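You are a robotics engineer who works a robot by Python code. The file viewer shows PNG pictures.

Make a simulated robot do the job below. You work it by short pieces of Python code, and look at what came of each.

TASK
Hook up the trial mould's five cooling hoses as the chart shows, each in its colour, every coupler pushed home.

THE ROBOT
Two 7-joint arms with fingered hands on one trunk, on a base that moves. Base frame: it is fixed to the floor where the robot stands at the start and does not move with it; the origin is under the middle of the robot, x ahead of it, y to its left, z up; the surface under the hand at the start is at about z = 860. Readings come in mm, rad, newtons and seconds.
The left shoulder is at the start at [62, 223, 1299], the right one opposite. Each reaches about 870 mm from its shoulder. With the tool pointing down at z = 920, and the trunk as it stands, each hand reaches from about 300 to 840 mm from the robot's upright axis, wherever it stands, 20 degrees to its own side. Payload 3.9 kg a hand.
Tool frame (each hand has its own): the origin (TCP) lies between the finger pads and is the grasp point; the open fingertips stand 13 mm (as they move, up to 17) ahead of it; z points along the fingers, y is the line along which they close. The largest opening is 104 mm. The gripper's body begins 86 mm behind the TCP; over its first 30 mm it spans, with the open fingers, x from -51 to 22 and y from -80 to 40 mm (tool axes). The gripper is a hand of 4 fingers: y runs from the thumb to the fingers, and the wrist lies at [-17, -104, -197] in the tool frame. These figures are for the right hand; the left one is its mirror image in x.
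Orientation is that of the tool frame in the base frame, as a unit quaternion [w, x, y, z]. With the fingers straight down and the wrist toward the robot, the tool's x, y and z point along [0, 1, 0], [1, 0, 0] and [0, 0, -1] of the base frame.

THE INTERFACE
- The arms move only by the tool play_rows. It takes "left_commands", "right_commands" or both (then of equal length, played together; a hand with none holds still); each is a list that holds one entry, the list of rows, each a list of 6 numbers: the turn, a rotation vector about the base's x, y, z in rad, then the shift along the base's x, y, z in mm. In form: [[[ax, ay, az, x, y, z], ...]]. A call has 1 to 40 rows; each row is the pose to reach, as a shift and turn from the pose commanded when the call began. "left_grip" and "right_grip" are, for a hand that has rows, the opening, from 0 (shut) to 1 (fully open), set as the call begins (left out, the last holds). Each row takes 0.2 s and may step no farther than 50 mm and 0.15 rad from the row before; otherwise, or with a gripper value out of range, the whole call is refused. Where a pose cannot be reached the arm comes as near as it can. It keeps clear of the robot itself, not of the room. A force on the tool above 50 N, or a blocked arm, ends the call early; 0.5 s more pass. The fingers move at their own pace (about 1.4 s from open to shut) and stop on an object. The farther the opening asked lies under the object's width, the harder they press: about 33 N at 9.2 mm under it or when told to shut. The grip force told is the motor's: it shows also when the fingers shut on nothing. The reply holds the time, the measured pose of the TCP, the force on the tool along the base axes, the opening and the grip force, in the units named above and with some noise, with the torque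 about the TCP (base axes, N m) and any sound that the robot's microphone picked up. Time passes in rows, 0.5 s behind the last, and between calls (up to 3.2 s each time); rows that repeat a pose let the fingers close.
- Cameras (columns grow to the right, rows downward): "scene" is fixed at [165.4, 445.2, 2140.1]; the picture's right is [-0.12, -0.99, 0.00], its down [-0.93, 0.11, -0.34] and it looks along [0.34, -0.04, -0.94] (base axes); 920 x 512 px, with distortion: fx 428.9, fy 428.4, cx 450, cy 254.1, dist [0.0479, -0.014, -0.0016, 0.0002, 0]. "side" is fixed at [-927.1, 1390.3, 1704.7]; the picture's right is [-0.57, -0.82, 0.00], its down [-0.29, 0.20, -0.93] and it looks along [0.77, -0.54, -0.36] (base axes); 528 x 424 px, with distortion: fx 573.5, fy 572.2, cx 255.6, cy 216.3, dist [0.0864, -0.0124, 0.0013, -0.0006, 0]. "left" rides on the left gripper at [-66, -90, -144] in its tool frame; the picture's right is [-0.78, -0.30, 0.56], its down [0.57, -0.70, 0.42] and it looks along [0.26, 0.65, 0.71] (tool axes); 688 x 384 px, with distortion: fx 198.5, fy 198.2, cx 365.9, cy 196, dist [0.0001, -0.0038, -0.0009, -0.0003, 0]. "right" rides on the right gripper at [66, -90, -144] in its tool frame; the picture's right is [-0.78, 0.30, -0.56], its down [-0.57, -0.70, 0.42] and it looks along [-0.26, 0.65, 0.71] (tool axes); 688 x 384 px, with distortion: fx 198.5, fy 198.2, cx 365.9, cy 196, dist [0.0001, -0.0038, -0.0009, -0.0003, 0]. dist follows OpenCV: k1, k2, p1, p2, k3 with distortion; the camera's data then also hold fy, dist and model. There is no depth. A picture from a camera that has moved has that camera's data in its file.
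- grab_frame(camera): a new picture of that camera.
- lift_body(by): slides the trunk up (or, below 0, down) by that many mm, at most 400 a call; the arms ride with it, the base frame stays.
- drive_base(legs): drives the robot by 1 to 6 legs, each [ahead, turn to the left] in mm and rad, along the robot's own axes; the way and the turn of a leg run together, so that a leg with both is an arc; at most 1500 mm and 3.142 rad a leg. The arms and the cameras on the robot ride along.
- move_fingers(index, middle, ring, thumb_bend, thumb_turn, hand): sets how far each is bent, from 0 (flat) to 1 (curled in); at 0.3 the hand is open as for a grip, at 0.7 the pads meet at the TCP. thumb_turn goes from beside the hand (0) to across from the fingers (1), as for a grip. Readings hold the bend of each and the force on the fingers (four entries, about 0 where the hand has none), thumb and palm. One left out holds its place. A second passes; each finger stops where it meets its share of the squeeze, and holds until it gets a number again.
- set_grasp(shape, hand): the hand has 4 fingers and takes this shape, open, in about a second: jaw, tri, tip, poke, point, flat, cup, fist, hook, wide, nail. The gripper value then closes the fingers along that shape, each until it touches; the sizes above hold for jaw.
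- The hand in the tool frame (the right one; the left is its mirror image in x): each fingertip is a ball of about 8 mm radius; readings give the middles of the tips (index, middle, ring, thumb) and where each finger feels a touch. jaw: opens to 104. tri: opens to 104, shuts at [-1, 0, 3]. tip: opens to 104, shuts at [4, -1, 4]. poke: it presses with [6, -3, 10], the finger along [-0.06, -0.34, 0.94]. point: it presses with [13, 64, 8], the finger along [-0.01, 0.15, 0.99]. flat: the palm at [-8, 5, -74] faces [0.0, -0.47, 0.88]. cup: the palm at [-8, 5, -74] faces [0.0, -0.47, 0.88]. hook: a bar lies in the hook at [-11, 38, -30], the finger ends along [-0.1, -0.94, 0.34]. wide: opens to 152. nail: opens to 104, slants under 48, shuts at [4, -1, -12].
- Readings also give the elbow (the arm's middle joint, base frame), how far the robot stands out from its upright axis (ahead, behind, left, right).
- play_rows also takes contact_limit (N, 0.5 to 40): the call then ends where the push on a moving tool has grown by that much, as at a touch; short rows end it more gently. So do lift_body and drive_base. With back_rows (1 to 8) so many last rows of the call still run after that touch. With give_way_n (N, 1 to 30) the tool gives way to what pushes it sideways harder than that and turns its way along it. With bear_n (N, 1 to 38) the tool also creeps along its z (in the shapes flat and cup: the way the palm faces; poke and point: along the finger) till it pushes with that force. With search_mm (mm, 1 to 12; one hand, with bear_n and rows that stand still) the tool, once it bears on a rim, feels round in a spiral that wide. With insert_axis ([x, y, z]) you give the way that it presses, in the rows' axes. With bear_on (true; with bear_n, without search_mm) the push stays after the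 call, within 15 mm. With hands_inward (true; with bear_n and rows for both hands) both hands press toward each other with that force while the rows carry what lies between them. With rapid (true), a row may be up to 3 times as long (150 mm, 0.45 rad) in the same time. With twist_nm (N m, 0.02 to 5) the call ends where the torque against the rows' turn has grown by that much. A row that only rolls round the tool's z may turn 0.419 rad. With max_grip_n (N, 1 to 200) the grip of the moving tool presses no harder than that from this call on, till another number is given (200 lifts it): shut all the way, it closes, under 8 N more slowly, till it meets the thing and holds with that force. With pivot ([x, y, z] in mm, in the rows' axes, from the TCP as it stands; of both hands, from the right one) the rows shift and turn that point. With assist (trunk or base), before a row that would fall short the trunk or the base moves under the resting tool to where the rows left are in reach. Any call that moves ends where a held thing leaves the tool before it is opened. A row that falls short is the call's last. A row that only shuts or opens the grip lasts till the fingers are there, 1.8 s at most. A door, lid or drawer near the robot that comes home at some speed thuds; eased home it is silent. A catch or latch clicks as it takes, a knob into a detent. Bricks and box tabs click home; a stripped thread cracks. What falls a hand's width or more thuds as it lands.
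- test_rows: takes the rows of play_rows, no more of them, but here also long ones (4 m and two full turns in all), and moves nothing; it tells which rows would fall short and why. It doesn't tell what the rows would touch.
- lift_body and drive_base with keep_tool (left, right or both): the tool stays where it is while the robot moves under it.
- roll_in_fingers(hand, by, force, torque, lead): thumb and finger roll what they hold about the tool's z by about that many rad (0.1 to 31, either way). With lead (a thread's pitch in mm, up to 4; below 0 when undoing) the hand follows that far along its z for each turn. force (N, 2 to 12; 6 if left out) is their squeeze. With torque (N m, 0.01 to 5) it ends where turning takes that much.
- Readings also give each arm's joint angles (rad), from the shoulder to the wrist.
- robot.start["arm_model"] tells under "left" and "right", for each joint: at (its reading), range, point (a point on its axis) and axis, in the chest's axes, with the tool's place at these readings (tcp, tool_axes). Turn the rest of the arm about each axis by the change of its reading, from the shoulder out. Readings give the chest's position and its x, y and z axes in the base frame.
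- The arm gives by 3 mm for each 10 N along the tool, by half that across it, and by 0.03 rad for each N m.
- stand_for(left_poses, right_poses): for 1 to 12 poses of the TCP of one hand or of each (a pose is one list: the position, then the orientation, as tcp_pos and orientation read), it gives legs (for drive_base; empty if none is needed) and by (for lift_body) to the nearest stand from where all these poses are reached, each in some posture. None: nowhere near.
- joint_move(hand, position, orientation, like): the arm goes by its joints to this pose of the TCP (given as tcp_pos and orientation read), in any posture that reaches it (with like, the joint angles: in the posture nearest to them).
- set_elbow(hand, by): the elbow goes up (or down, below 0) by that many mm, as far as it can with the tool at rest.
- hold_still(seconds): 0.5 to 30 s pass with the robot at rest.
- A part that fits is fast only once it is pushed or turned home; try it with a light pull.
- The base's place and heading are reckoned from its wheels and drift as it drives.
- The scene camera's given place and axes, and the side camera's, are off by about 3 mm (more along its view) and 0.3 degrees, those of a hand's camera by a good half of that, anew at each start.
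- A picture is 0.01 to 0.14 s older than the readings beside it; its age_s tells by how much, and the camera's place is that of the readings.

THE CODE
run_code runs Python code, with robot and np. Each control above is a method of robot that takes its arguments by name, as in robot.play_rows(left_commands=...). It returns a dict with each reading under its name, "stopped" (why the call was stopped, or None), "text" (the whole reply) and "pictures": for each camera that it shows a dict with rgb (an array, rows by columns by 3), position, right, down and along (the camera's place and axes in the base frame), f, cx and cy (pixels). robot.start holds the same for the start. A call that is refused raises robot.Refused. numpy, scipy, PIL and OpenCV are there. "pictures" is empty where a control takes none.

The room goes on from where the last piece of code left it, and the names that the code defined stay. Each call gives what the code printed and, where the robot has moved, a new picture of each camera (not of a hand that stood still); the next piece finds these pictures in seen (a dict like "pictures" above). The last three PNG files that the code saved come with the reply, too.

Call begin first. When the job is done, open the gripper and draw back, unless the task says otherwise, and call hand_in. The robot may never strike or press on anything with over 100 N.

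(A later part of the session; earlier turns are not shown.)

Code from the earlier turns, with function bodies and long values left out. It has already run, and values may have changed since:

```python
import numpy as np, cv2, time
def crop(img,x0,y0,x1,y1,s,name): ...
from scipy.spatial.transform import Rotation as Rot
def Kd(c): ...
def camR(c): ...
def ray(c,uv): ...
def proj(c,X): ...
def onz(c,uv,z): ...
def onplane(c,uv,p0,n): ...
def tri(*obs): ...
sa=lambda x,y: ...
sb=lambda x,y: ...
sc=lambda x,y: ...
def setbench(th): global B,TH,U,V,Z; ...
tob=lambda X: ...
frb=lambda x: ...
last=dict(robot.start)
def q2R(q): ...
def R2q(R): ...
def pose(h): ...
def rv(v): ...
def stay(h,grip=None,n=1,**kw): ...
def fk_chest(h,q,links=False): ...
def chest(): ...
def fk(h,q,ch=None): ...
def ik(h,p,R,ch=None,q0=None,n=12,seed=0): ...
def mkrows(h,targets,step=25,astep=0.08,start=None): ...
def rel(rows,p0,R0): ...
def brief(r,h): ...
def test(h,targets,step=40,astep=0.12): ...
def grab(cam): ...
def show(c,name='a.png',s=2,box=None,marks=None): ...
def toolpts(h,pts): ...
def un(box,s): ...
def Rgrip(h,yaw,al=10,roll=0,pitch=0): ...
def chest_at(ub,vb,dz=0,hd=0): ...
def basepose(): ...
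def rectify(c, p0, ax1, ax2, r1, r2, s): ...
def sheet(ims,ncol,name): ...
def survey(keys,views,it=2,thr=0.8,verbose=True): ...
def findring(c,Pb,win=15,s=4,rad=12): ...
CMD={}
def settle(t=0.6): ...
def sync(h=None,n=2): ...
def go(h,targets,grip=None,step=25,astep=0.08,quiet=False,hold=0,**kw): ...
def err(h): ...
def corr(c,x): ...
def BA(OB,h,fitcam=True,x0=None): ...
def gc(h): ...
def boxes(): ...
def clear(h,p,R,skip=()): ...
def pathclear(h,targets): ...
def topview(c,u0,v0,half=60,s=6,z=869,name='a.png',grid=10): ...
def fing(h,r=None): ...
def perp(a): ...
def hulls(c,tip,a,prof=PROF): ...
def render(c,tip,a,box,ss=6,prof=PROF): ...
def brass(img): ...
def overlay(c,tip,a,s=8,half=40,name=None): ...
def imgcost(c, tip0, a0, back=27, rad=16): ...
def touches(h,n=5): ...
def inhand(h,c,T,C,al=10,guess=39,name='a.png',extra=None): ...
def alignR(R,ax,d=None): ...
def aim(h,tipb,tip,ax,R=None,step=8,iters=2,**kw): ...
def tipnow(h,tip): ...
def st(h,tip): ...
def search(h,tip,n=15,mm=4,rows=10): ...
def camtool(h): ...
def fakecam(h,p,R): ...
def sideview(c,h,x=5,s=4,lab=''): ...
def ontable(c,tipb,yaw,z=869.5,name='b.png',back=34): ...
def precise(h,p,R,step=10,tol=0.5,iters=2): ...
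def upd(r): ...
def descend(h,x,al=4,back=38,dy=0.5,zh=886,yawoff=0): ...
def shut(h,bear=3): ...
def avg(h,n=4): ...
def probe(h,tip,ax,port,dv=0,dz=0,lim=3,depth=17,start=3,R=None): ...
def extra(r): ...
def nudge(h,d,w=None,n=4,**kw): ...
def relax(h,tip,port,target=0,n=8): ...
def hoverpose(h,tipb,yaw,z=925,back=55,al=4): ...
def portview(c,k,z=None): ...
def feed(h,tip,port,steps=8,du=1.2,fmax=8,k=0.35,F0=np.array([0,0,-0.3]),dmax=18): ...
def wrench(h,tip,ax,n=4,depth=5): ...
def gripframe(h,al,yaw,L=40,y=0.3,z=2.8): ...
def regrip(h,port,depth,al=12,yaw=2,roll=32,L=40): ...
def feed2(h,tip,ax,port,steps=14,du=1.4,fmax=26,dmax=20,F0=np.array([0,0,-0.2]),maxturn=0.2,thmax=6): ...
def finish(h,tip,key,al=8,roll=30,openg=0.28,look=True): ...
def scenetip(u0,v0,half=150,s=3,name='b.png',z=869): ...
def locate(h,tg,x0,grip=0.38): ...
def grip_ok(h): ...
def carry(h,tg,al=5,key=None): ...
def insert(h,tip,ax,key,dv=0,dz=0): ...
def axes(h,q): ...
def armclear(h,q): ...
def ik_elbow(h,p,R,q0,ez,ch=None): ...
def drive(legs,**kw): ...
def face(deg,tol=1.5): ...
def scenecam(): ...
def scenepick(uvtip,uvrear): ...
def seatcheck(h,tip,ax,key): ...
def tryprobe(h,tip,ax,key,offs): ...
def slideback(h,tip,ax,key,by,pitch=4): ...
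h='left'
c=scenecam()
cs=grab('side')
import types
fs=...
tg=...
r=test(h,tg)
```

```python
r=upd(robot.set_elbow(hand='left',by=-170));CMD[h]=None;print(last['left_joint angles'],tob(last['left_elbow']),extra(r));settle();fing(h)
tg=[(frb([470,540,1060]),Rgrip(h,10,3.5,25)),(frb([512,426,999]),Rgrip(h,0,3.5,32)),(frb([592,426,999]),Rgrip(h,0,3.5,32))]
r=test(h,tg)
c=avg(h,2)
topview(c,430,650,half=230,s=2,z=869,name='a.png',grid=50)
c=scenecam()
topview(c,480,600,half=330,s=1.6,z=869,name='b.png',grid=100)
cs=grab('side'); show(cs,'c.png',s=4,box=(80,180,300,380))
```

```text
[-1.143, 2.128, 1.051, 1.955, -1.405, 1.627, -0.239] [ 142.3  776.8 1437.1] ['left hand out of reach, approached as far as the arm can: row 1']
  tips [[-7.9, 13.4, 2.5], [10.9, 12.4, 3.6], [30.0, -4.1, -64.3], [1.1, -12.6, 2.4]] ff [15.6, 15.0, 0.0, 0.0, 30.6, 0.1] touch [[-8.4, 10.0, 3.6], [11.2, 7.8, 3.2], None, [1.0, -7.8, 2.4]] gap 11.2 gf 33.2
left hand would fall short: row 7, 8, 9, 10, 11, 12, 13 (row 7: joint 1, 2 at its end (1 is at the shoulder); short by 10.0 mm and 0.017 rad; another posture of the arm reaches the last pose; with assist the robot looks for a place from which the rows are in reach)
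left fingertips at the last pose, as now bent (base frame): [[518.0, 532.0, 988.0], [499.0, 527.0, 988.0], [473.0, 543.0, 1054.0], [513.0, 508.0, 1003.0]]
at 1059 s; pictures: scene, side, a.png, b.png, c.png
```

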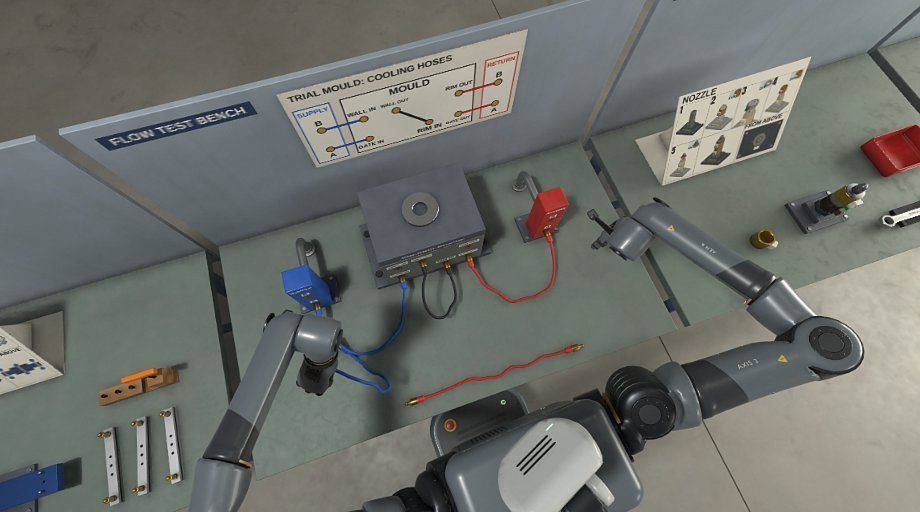

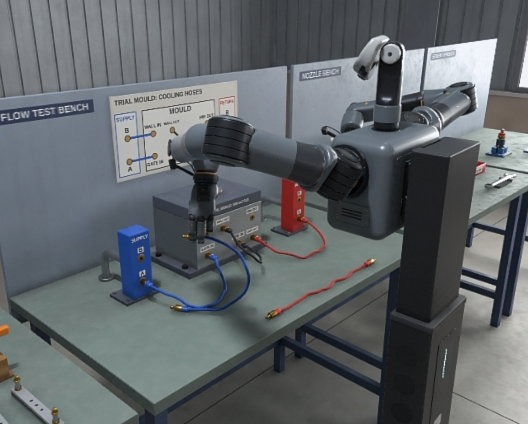

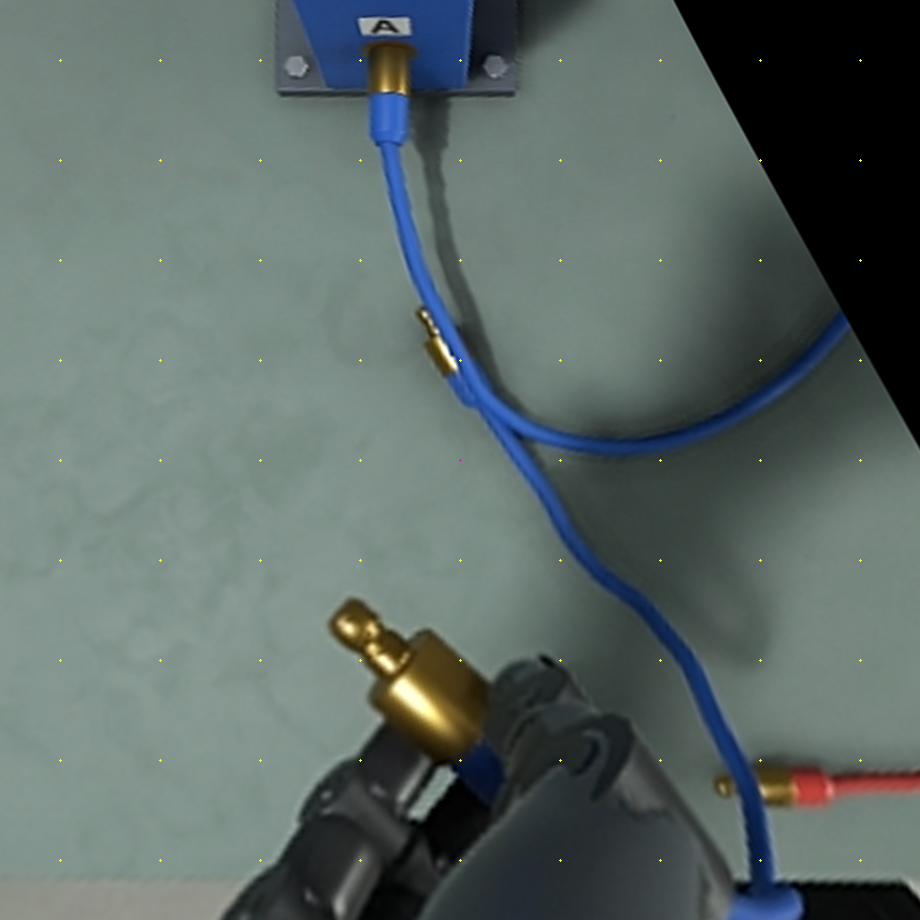

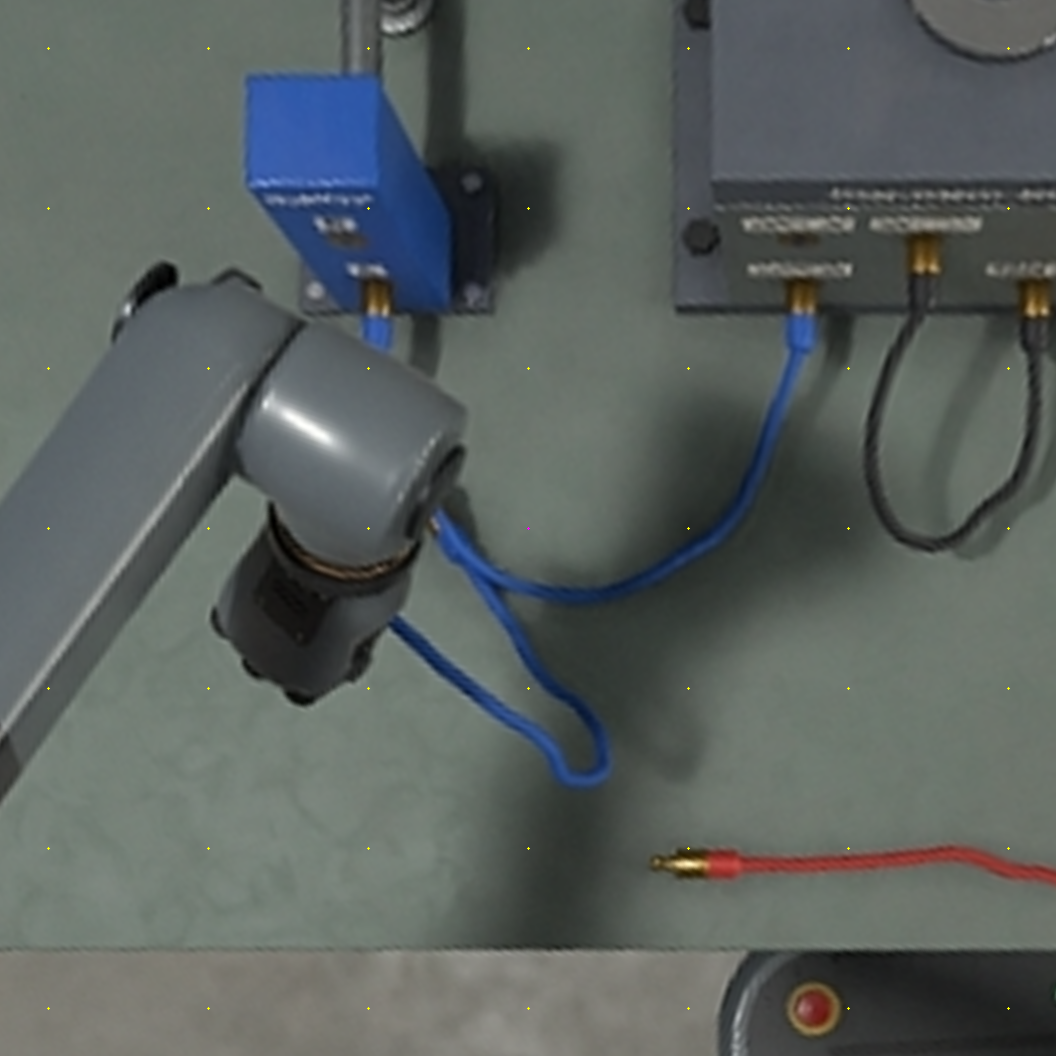

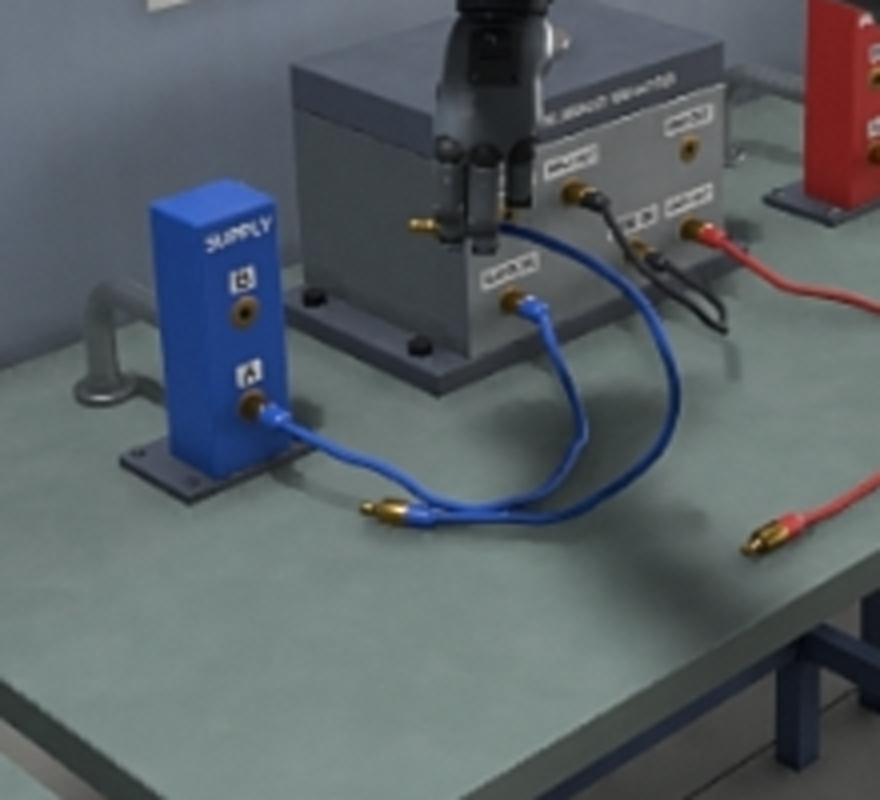

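```python
q0=np.array(last['left_joint angles']);p0,R0=pose(h)
def dev(h,q0,q1):
    P=[fk(h,q0+(q1-q0)*t) for t in np.linspace(0,1,21)]
    p=np.array([tob(x[0]) for x in P]);an=[np.degrees(Rot.from_matrix(x[1]@P[0][1].T).magnitude()) for x in P]
    return p.min(0).round(),p.max(0).round(),round(max(an))
for ez in (1400,1360,1320):
    for s in ([1.3,1.5,-1.4,1.95,-1.5,1.6,-0.2],):
        e,m,q1=ik_elbow(h,p0,R0,np.array(s),ez);print(ez,round(e,1),round(m,2),q1.round(2),tob(fk(h,q1)[2][3]).round(),dev(h,q0,q1))
T,C=touches(h);c=avg(h,3);tip,ax=inhand(h,c,T,C,al=3.5,name='a.png')
```

```text
1400 0.0 0.25 [ 1.2  1.7 -1.2  2.1 -1.5  1.8 -0.2] [ 148.  800. 1400.] (array([ 383.,  649., 1119.]), array([ 399.,  713., 1136.]), 10)
1360 0.0 0.13 [ 0.7  1.6 -0.6  2.1 -1.6  1.9 -0.2] [ 147.  807. 1360.] (array([ 379.,  649., 1120.]), array([ 399.,  714., 1140.]), 10)
1320 0.0 0.0 [ 0.5  1.5 -0.4  2.1 -1.7  2.  -0.2] [ 148.  809. 1320.] (array([ 373.,  649., 1120.]), array([ 399.,  722., 1144.]), 11)
inhand: len 40.2 y 0.5 z 1.2 yaw 5.5 pitch 0.0 cost 24.2 tip [-40.    4.4   3.6] | world tip [ 424.2  680.5 1118.2] dir deg (v,z) [50.4 -1.5]
at 1062 s; pictures: scene, side, a.png
```

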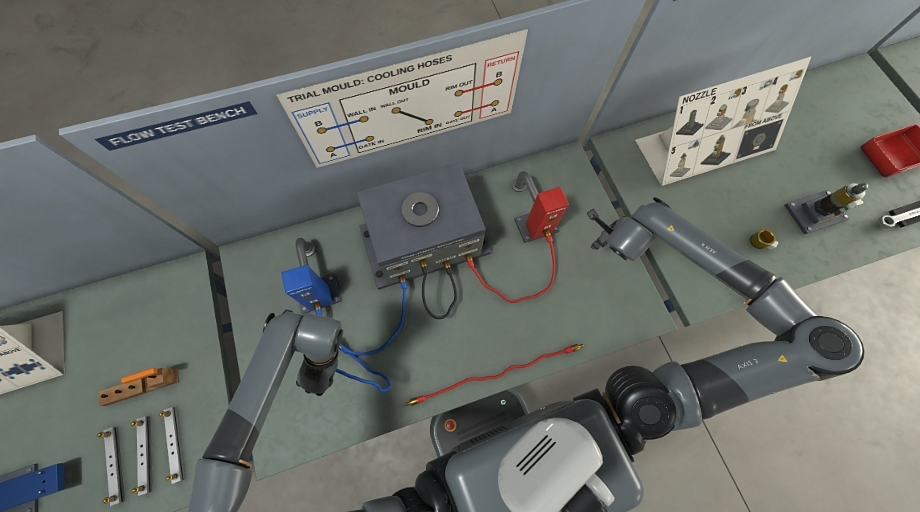

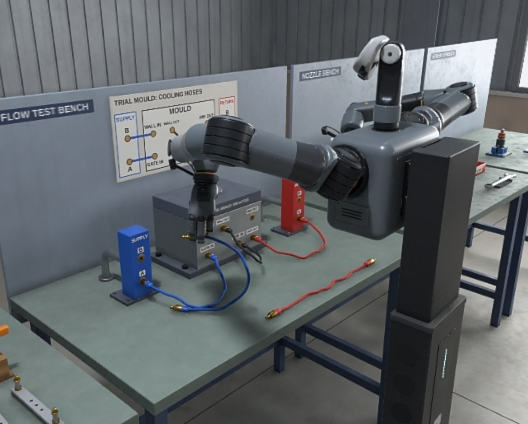

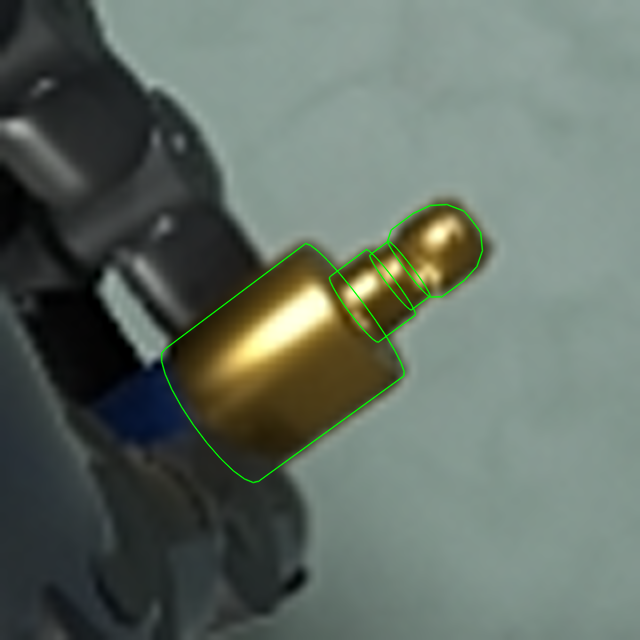

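```python
pT,RT=frb([340,740,1130]),Rgrip(h,80,3.5,0)
e,m,q1=ik_elbow(h,pT,RT,np.array([1.2,1.7,-1.2,2.1,-1.5,1.8,-0.2]),1420);print(e,m,q1.round(2),tob(fk(h,q1)[2][3]),dev(h,q0,q1))
if e<1 and q1[0]>0.5:
    r=upd(robot.joint_move(hand='left',position=[float(x) for x in pT],orientation=[float(x) for x in R2q(RT)],like=[float(x) for x in q1]));CMD[h]=None;brief(r,h);settle();fing(h);print(last['left_joint angles'],tob(last['left_elbow']))
c=scenecam()
topview(c,480,600,half=330,s=1.6,z=869,name='b.png',grid=100)
cs=grab('side'); show(cs,'c.png',s=4,box=(80,180,300,380))
```

```text
2.749402631331265e-13 0.08647076470479043 [ 1.6  1.8 -1.9  1.9 -1.4  1.9  0.1] [ 125.7  797.7 1420. ] (array([ 340.,  649., 1120.]), array([ 399.,  761., 1139.]), 38)
Traceback (most recent call last):
  File "code109", line 5, in <module>
    r=upd(robot.joint_move(hand='left',position=[float(x) for x in pT],orientation=[float(x) for x in R2q(RT)],like=[float(x) for x in q1]));CMD[h]=None;brief(r,h);settle();fing(h);print(last['left_joint angles'],tob(last['left_elbow']))
          ~~~~~~~~~~~~~~~~^^^^^^^^^^^^^^^^^^^^^^^^^^^^^^^^^^^^^^^^^^^^^^^^^^^^^^^^^^^^^^^^^^^^^^^^^^^^^^^^^^^^^^^^^^^^^^^^^^^^^^^^^^^^^^^^^
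Refused: it found no way there; nothing moved
at 1062 s; pictures: scene, side
```

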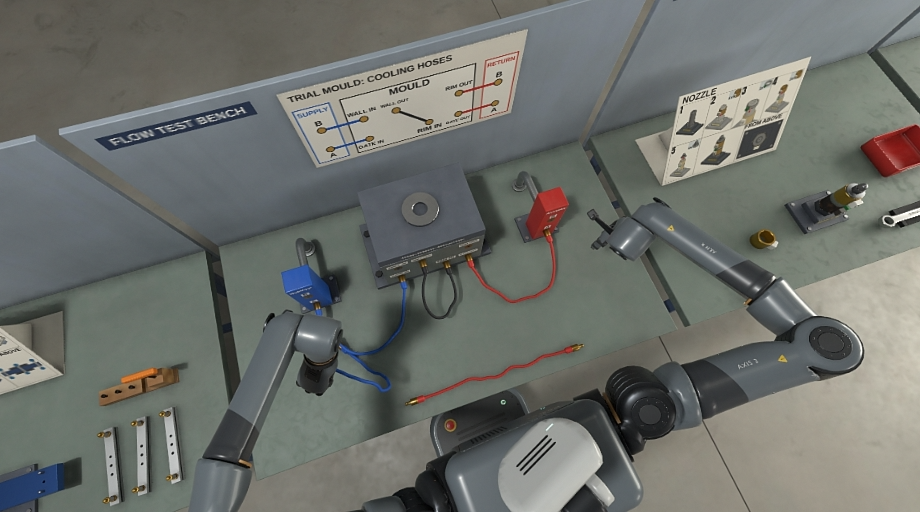

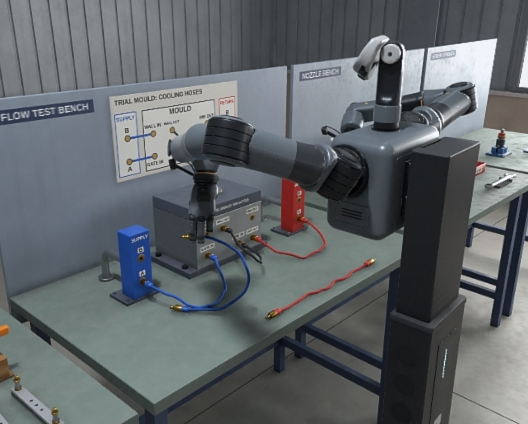

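```python
sync(h)
tg=[(frb([340,760,1110]),Rgrip(h,70,3.5,5))]
r=test(h,tg)
if 'every row' in r['text']:
    r=go(h,tg,step=10,astep=0.05);print(last['left_joint angles'],tob(last['left_elbow']))
    r=upd(robot.lift_body(by=150,keep_tool='left'));CMD['left']=CMD['right']=None;brief(r,h);print(last['left_joint angles'],tob(last['left_elbow']),last['chest position'])
settle();fing(h)
c=scenecam()
topview(c,480,600,half=330,s=1.6,z=869,name='b.png',grid=100)
cs=grab('side'); show(cs,'c.png',s=4,box=(80,180,300,380))
```

```text
every row is in reach
left fingertips at the last pose, as now bent (base frame): [[193.0, 817.0, 1105.0], [192.0, 798.0, 1104.0], [199.0, 773.0, 1172.0], [219.0, 804.0, 1108.0]]
[left] t=1066.2 uvz=[ 339.2  760.3 1107.5] F=[-0.2 -0.2 -0.4] gap=11.2 gf=33.6 stop=None
[-0.857, 1.976, 0.616, 1.826, -1.4, 1.78, -0.133] [ 100.2  792.5 1424.5]
[left] t=1069.4 uvz=[ 338.5  759.6 1107.1] F=[ 0.3  0.5 -0.3] gap=11.2 gf=32.6 stop=None
[-1.161, 2.457, 0.34, 1.682, -1.117, 1.141, -0.152] [ 217.4  742.8 1590.8] [-29.1, 298.4, 1467.0]
  tips [[-8.2, 14.4, 3.0], [10.9, 12.4, 3.6], [30.0, -4.1, -64.3], [-0.2, -13.6, 1.7]] ff [16.1, 13.5, 0.0, 0.0, 29.9, 0.1] touch [[-8.1, 9.5, 3.1], [11.1, 8.2, 2.9], None, [0.2, -8.4, 2.8]] gap 11.2 gf 32.9
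at 1070 s; pictures: scene, right, left, side, b.png, c.png
```

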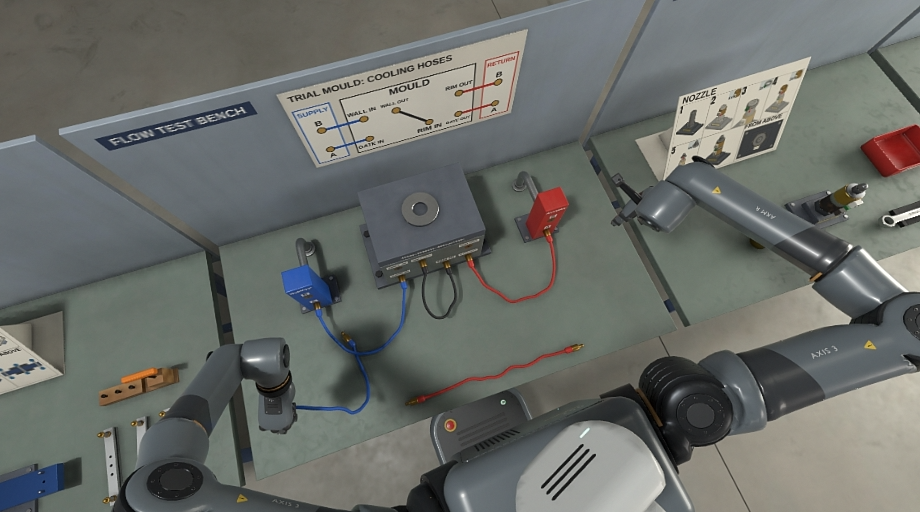

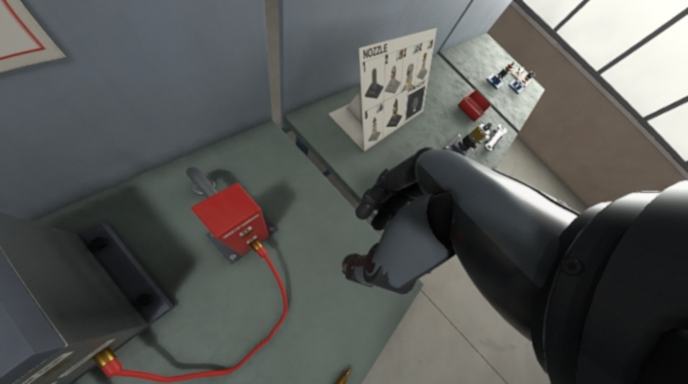

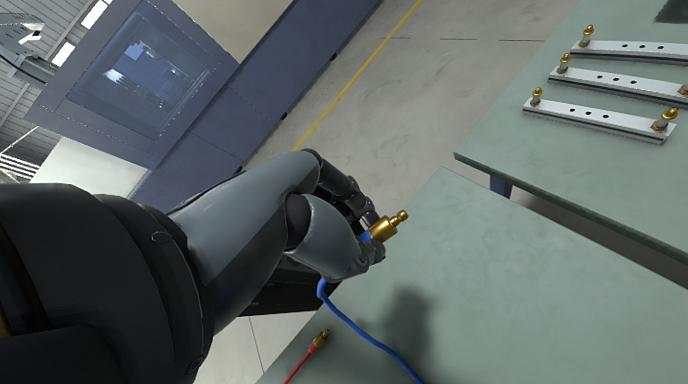

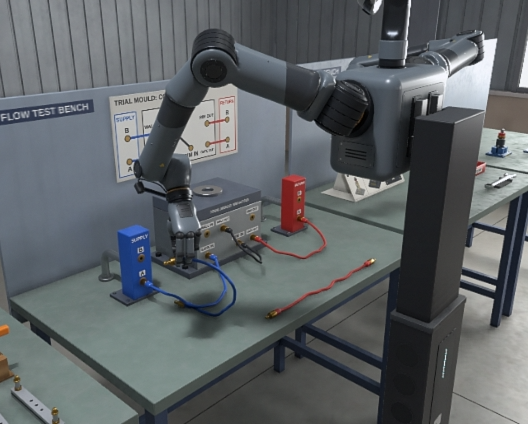

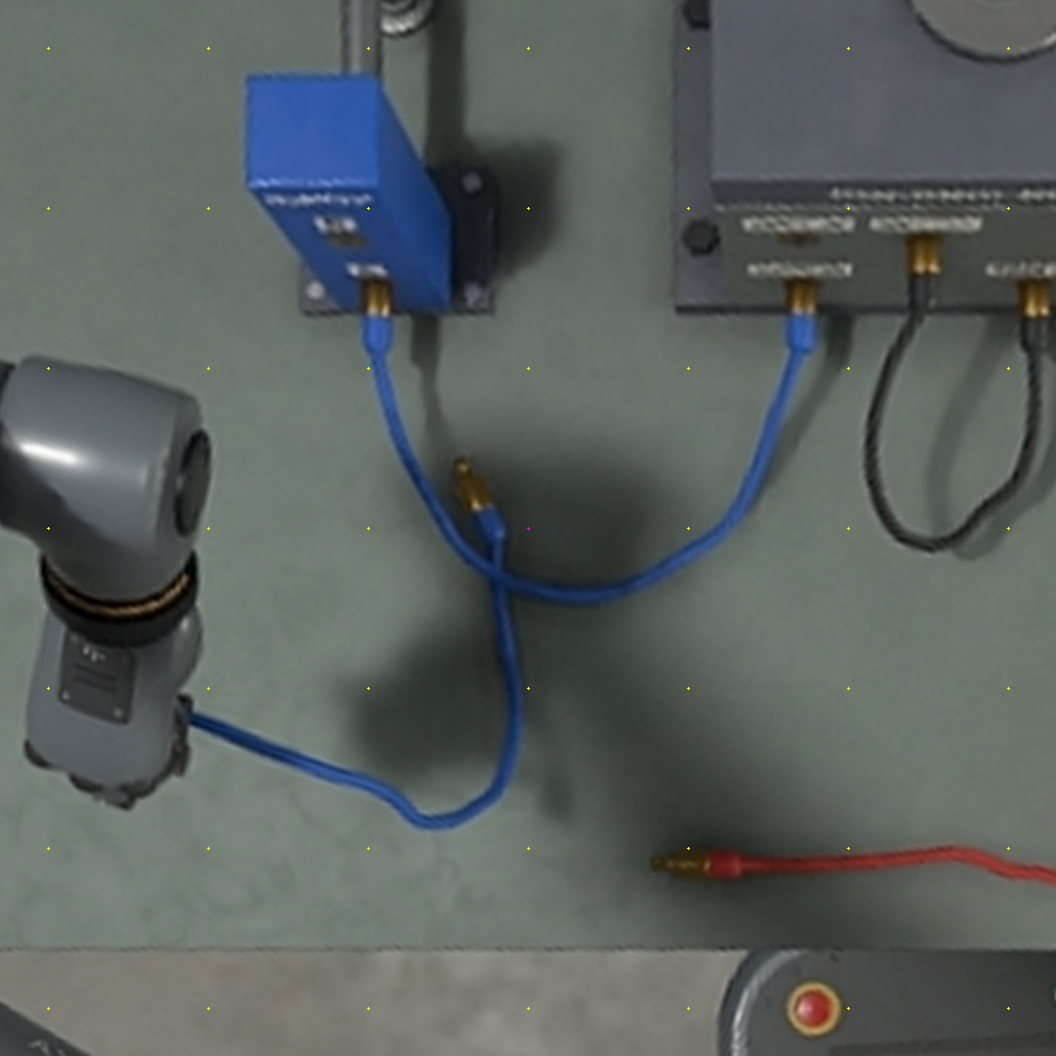

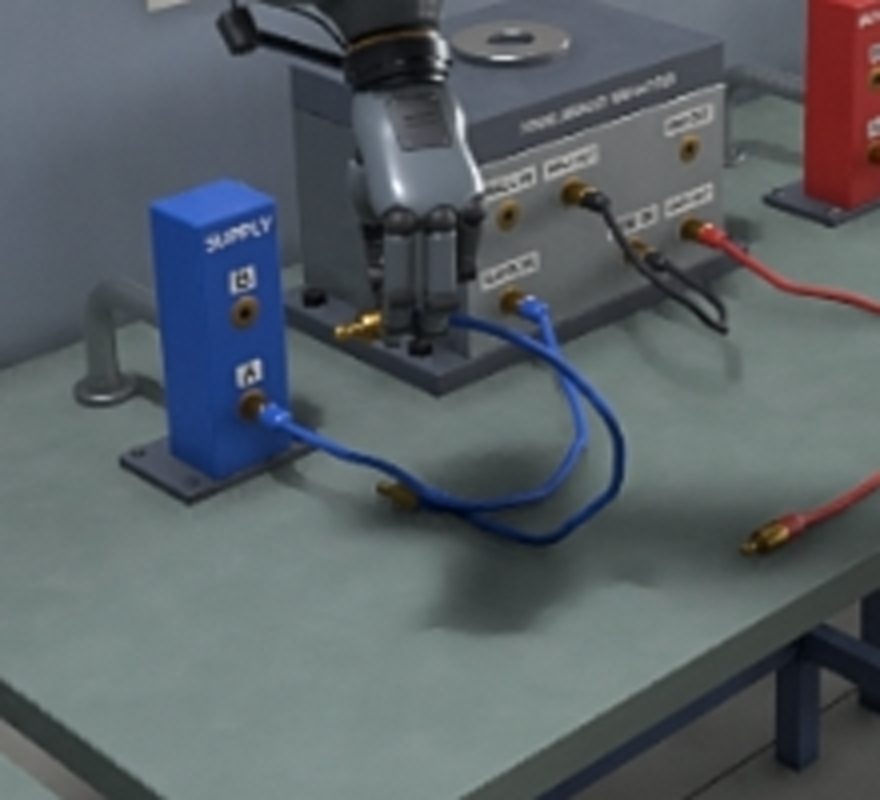

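```python
sync(h)
tg=[(frb([250,810,1180]),Rgrip(h,100,3.5,0)),(frb([230,820,1270]),Rgrip(h,110,3.5,0))]
r=test(h,tg)
if 'every row' in r['text']:
    r=go(h,tg,step=6,astep=0.04);print(last['left_joint angles'],tob(last['left_elbow']))
settle();fing(h)
c=scenecam()
topview(c,480,600,half=330,s=1.6,z=869,name='b.png',grid=100)
```

```text
every row is in reach
left fingertips at the last pose, as now bent (base frame): [[73.0, 847.0, 1268.0], [84.0, 831.0, 1267.0], [110.0, 820.0, 1334.0], [101.0, 854.0, 1269.0]]
[left] t=1078.9 uvz=[ 231.6  820.1 1270.4] F=[ 0.1 -0.4 -0.7] gap=11.1 gf=33.0 stop=None
[-1.154, 1.604, 0.915, 1.73, -1.351, 2.016, 0.194] [   4.4  801.3 1529.5]
  tips [[-8.2, 14.4, 3.0], [10.9, 12.4, 3.6], [30.0, -4.1, -64.3], [-0.2, -13.6, 1.7]] ff [15.2, 14.0, 0.0, 0.0, 29.6, 0.0] touch [[-7.7, 11.0, 2.4], [10.8, 7.5, 3.6], None, [0.0, -8.4, 3.1]] gap 11.1 gf 33.2
at 1080 s; pictures: scene, left, side, b.png
```

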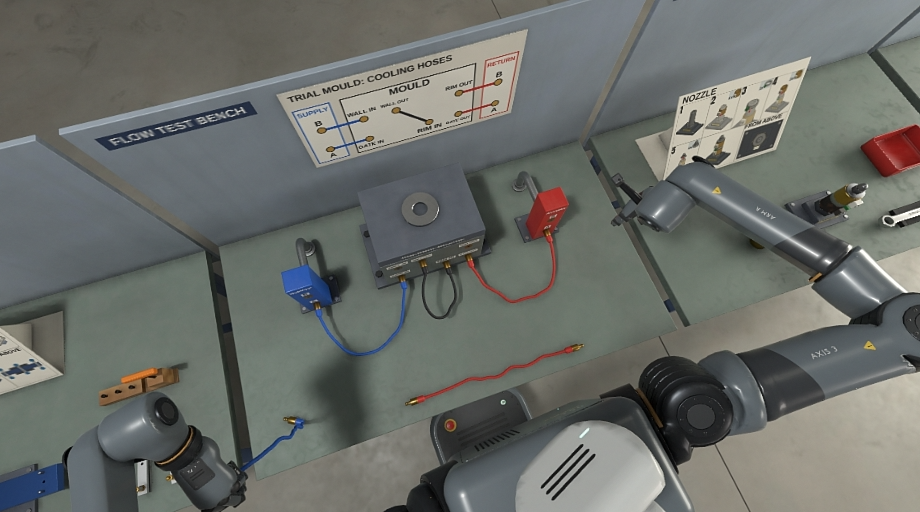

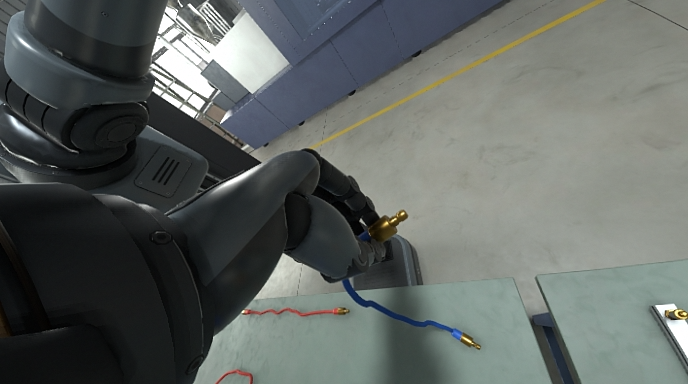

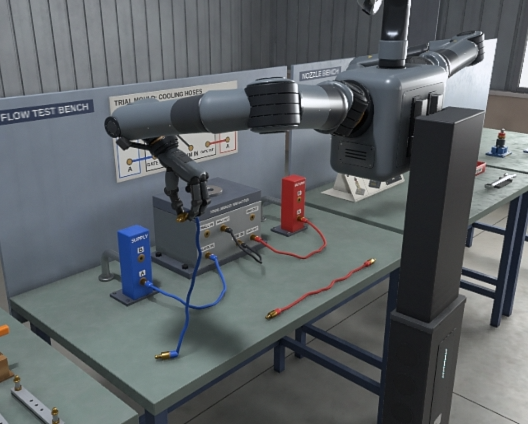

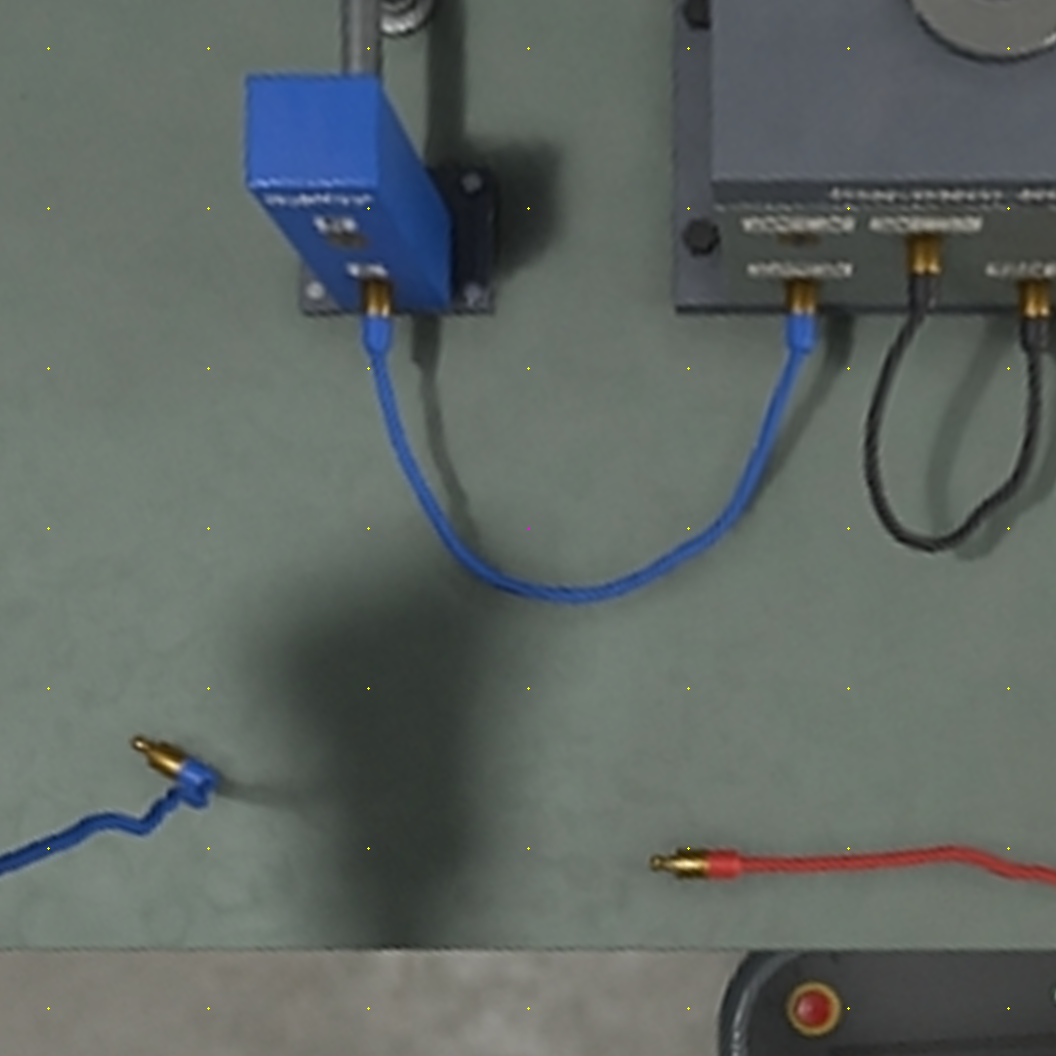

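```python
sync(h)
tg=[(frb([270,830,1280]),Rgrip(h,90,3.5,15,25)),(frb([350,790,1330]),Rgrip(h,55,3.5,20,45)),(frb([400,700,1385]),Rgrip(h,25,3.5,20,60))]
r=test(h,tg)
if 'every row' in r['text']:
    for t in tg:
        r=go(h,[t],step=8,astep=0.05);print(last['left_joint angles'],tob(last['left_elbow']))
        if not grip_ok(h): break
settle(2);fing(h)
c=scenecam()
topview(c,480,600,half=330,s=1.6,z=869,name='b.png',grid=100)
cs=grab('side'); show(cs,'c.png',s=3,box=(30,60,330,400))
```

```text
left hand would fall short: row 15, 16, 17, 18 (row 15: joint 1, 4 at its end (1 is at the shoulder); short by 21.0 mm and 0.105 rad; the last pose is in reach with the trunk moved by -150.0 mm; with assist the robot looks for a place from which the rows are in reach)
left fingertips at the last pose, as now bent (base frame): [[277.0, 774.0, 1389.0], [272.0, 766.0, 1373.0], [209.0, 732.0, 1386.0], [282.0, 745.0, 1388.0]]
  tips [[-8.2, 14.4, 3.0], [10.7, 12.8, 4.0], [30.0, -4.1, -64.3], [0.6, -13.2, 2.1]] ff [15.3, 13.9, 0.0, 0.0, 29.6, 0.1] touch [[-7.8, 9.9, 3.6], [11.3, 8.4, 2.7], None, [0.0, -7.8, 2.9]] gap 11.2 gf 32.9
at 1084 s; pictures: scene, side, b.png, c.png
```

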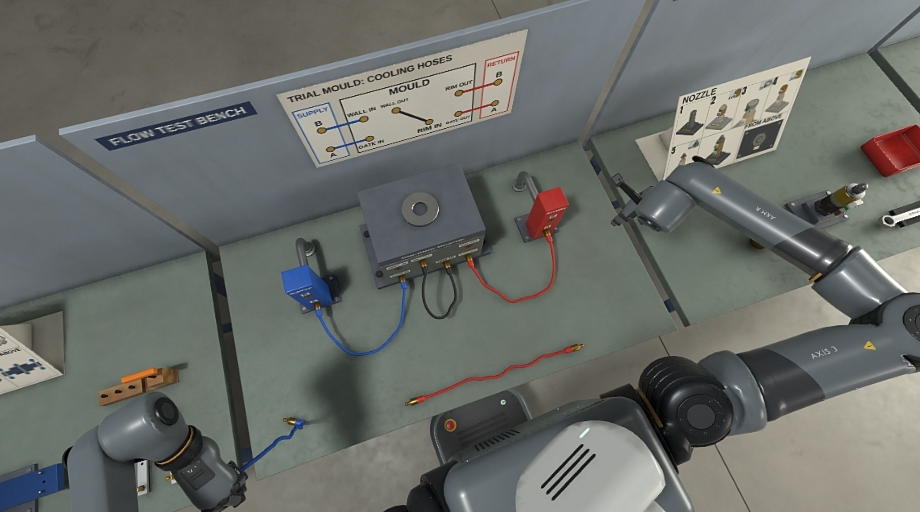

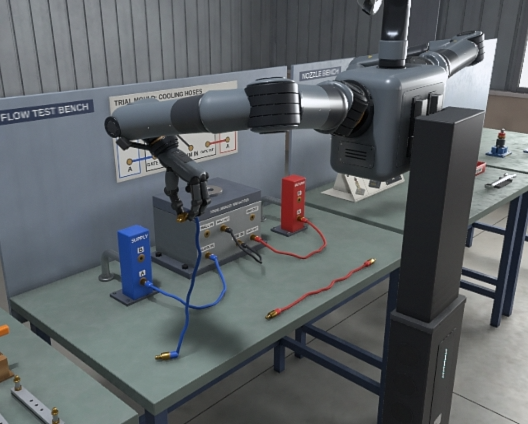

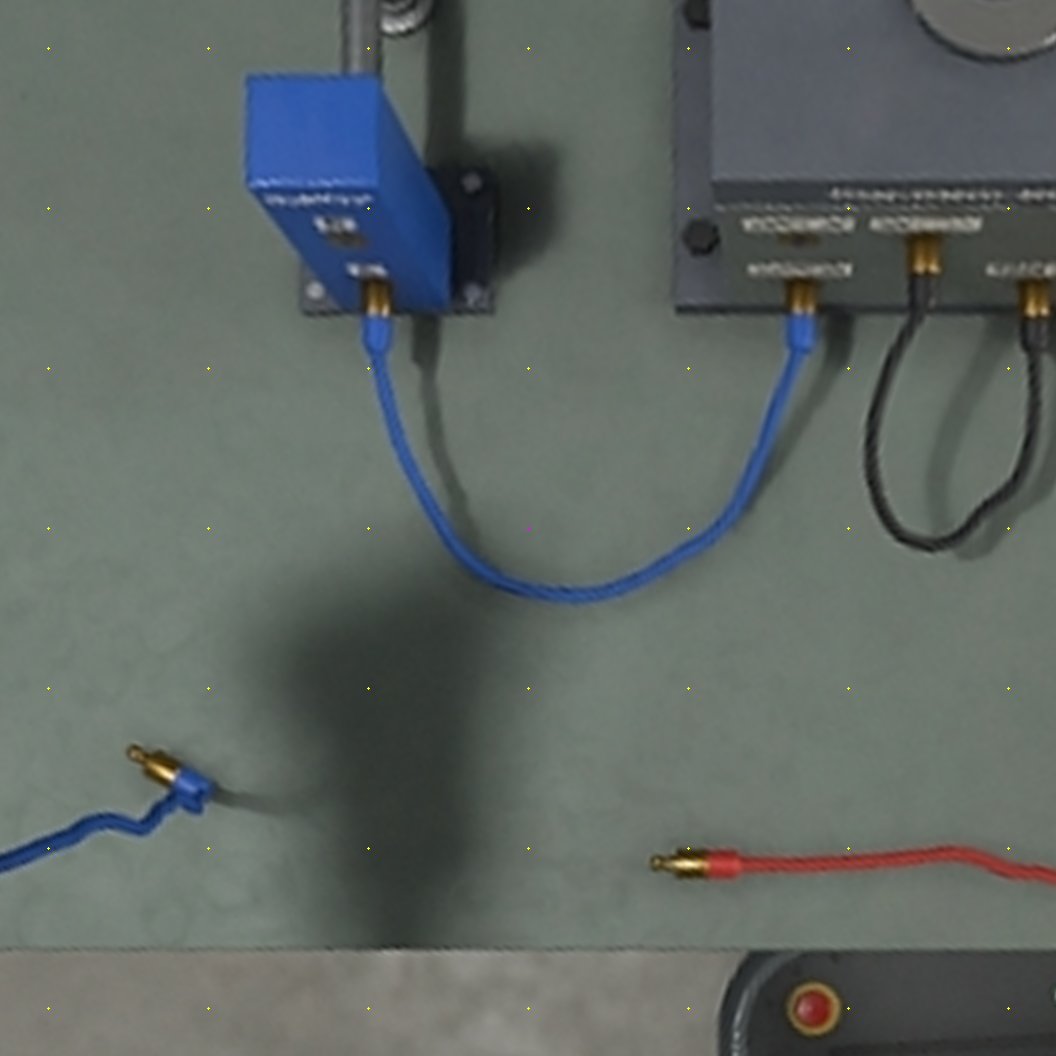

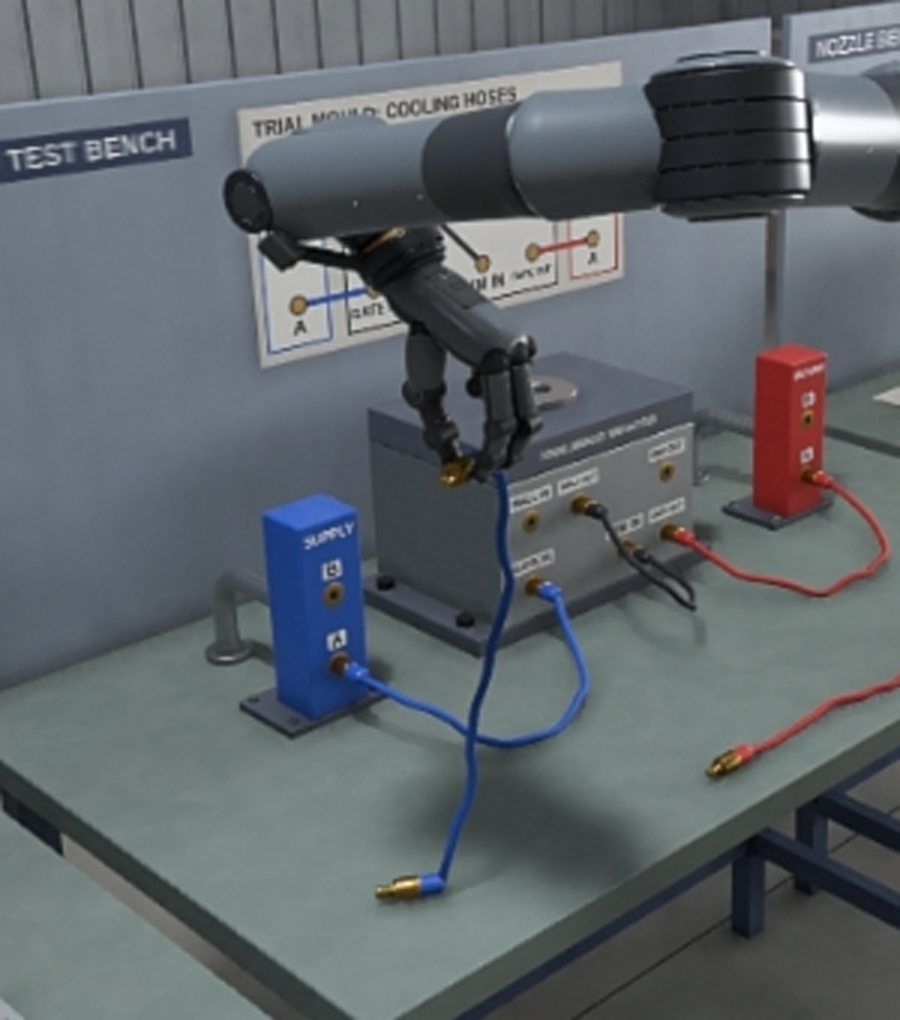

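```python
sync(h)
W=[(frb([290,770,1262]),Rgrip(h,60,3.5,0)),(frb([340,670,1230]),Rgrip(h,0,3.5,0)),(frb([345,550,1165]),Rgrip(h,-45,3.5,0)),(frb([345,435,1050]),Rgrip(h,-70,3.5,0)),(frb([345,375,930]),Rgrip(h,-80,3.5,0))]
r=test(h,W)
for i,(p,R) in enumerate(W):
    print(i,[(round(m,2),q.round(2).tolist(),tob(e).round().tolist()) for m,q,e in ik(h,p,R,n=8)[:3]])
```

```text
left hand would fall short: row 25, 26, 27, 28, 29, 30, 31, 32, 33 (row 25: joint 1, 2 at its end (1 is at the shoulder); short by 5.0 mm and 0.017 rad; another posture of the arm reaches the last pose; with assist the robot looks for a place from which the rows are in reach)
left fingertips at the last pose, as now bent (base frame): [[294.0, 425.0, 928.0], [286.0, 442.0, 927.0], [262.0, 458.0, 994.0], [265.0, 423.0, 929.0]]
0 [(np.float64(0.29), [0.4, 2.14, -0.7, 2.09, -1.43, 1.71, -0.28], [72.0, 778.0, 1611.0]), (np.float64(0.05), [1.97, -0.36, 2.32, 2.14, -2.19, -1.06, 1.47], [339.0, 356.0, 1519.0]), (np.float64(0.04), [0.69, -0.36, 0.94, 2.1, -1.53, -1.93, 1.2], [267.0, 434.0, 1257.0])]
1 [(np.float64(0.09), [0.17, 1.87, -0.28, 2.42, -1.95, 1.71, -0.75], [98.0, 804.0, 1548.0]), (np.float64(0.04), [-0.08, -0.23, -0.03, 2.43, -0.98, -1.97, 0.93], [92.0, 459.0, 1184.0])]
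2 [(np.float64(0.0), [-0.75, -0.4, -0.59, 2.51, -0.9, -1.34, 0.54], [-51.0, 377.0, 1249.0])]
3 [(np.float64(0.24), [-0.5, 0.41, -0.83, 2.28, -0.62, -1.28, 1.13], [-56.0, 605.0, 1220.0]), (np.float64(0.2), [-0.25, 0.7, -1.0, 2.32, -0.49, -1.41, 1.44], [12.0, 688.0, 1235.0]), (np.float64(0.13), [1.33, 0.87, -1.96, 2.34, -2.73, 1.46, -0.76], [339.0, 684.0, 1452.0])]
4 [(np.float64(0.66), [-0.47, 0.26, -0.84, 1.83, -0.73, -0.92, 1.16], [-46.0, 564.0, 1205.0]), (np.float64(0.62), [-0.0, 0.65, -1.29, 1.89, -0.51, -1.18, 1.67], [79.0, 677.0, 1219.0]), (np.float64(0.09), [1.34, 0.32, -2.22, 1.9, -2.77, 1.28, -0.53], [377.0, 545.0, 1398.0])]
at 1085 s; pictures: scene, side
```

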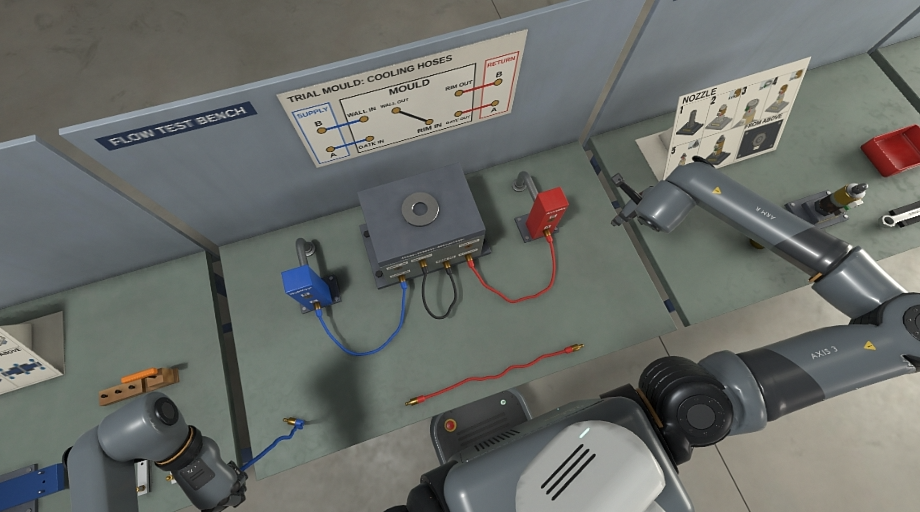

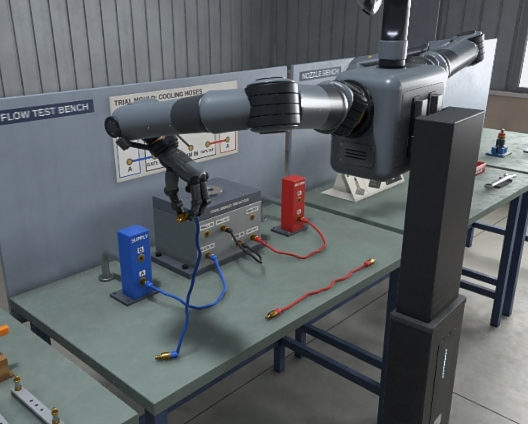

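```python
tg=[(frb([270,810,1262]),Rgrip(h,80,3.5,0))]
r=go(h,tg,step=6,astep=0.04);print(last['left_joint angles'],tob(last['left_elbow']))
r=upd(robot.set_elbow(hand='left',by=-120));CMD[h]=None;print(last['left_joint angles'],tob(last['left_elbow']),extra(r))
r=drive([[-180,0]],keep_tool='left');brief(r,h);print(last['left_joint angles'],tob(last['left_elbow']))
settle();fing(h);sync(h)
W=[(frb([300,770,1255]),Rgrip(h,50,3.5,0)),(frb([340,670,1230]),Rgrip(h,0,3.5,0)),(frb([345,550,1165]),Rgrip(h,-45,3.5,0)),(frb([345,435,1050]),Rgrip(h,-70,3.5,0)),(frb([345,375,930]),Rgrip(h,-80,3.5,0))]
r=test(h,W)
```

```text
[left] t=1087.8 uvz=[ 270.3  809.5 1263. ] F=[-0.2  0.5 -0.4] gap=11.2 gf=32.8 stop=None
[-1.007, 1.712, 0.81, 1.829, -1.546, 1.998, -0.133] [  38.4  806.2 1532.3]
[-1.007, 1.71, 0.81, 1.831, -1.546, 1.997, -0.131] [  38.4  806.2 1532.3] ['left hand out of reach, approached as far as the arm can: row 1']
base (np.float64(-159.1), np.float64(289.8), 2.87) None []
[left] t=1092.6 uvz=[ 269.4  809.3 1261.7] F=[-0.7 -0.8 -0.4] gap=11.2 gf=32.8 stop=None
[-1.152, 2.541, 0.511, 1.1, -0.941, 1.712, -0.393] [  56.4  714.  1594.7]
  tips [[-8.3, 13.8, 2.9], [10.7, 12.8, 4.0], [30.0, -4.1, -64.3], [0.6, -13.2, 2.1]] ff [14.9, 15.4, 0.0, 0.1, 30.5, 0.0] touch [[-8.2, 9.1, 3.3], [11.3, 7.7, 4.1], None, [0.4, -8.3, 3.1]] gap 11.2 gf 33.4
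left hand would fall short: row 17, 18, 19, 20, 21, 22, 23, 24, 25, 26, 27, 28, 29 (row 17: joint 1, 2 at its end (1 is at the shoulder); short by 12.0 mm and 0.052 rad; another posture of the arm reaches the last pose; with assist the robot looks for a place from which the rows are in reach)
left fingertips at the last pose, as now bent (base frame): [[292.0, 424.0, 929.0], [285.0, 442.0, 928.0], [261.0, 458.0, 994.0], [264.0, 423.0, 929.0]]
at 1094 s; pictures: scene, right, left, side
```

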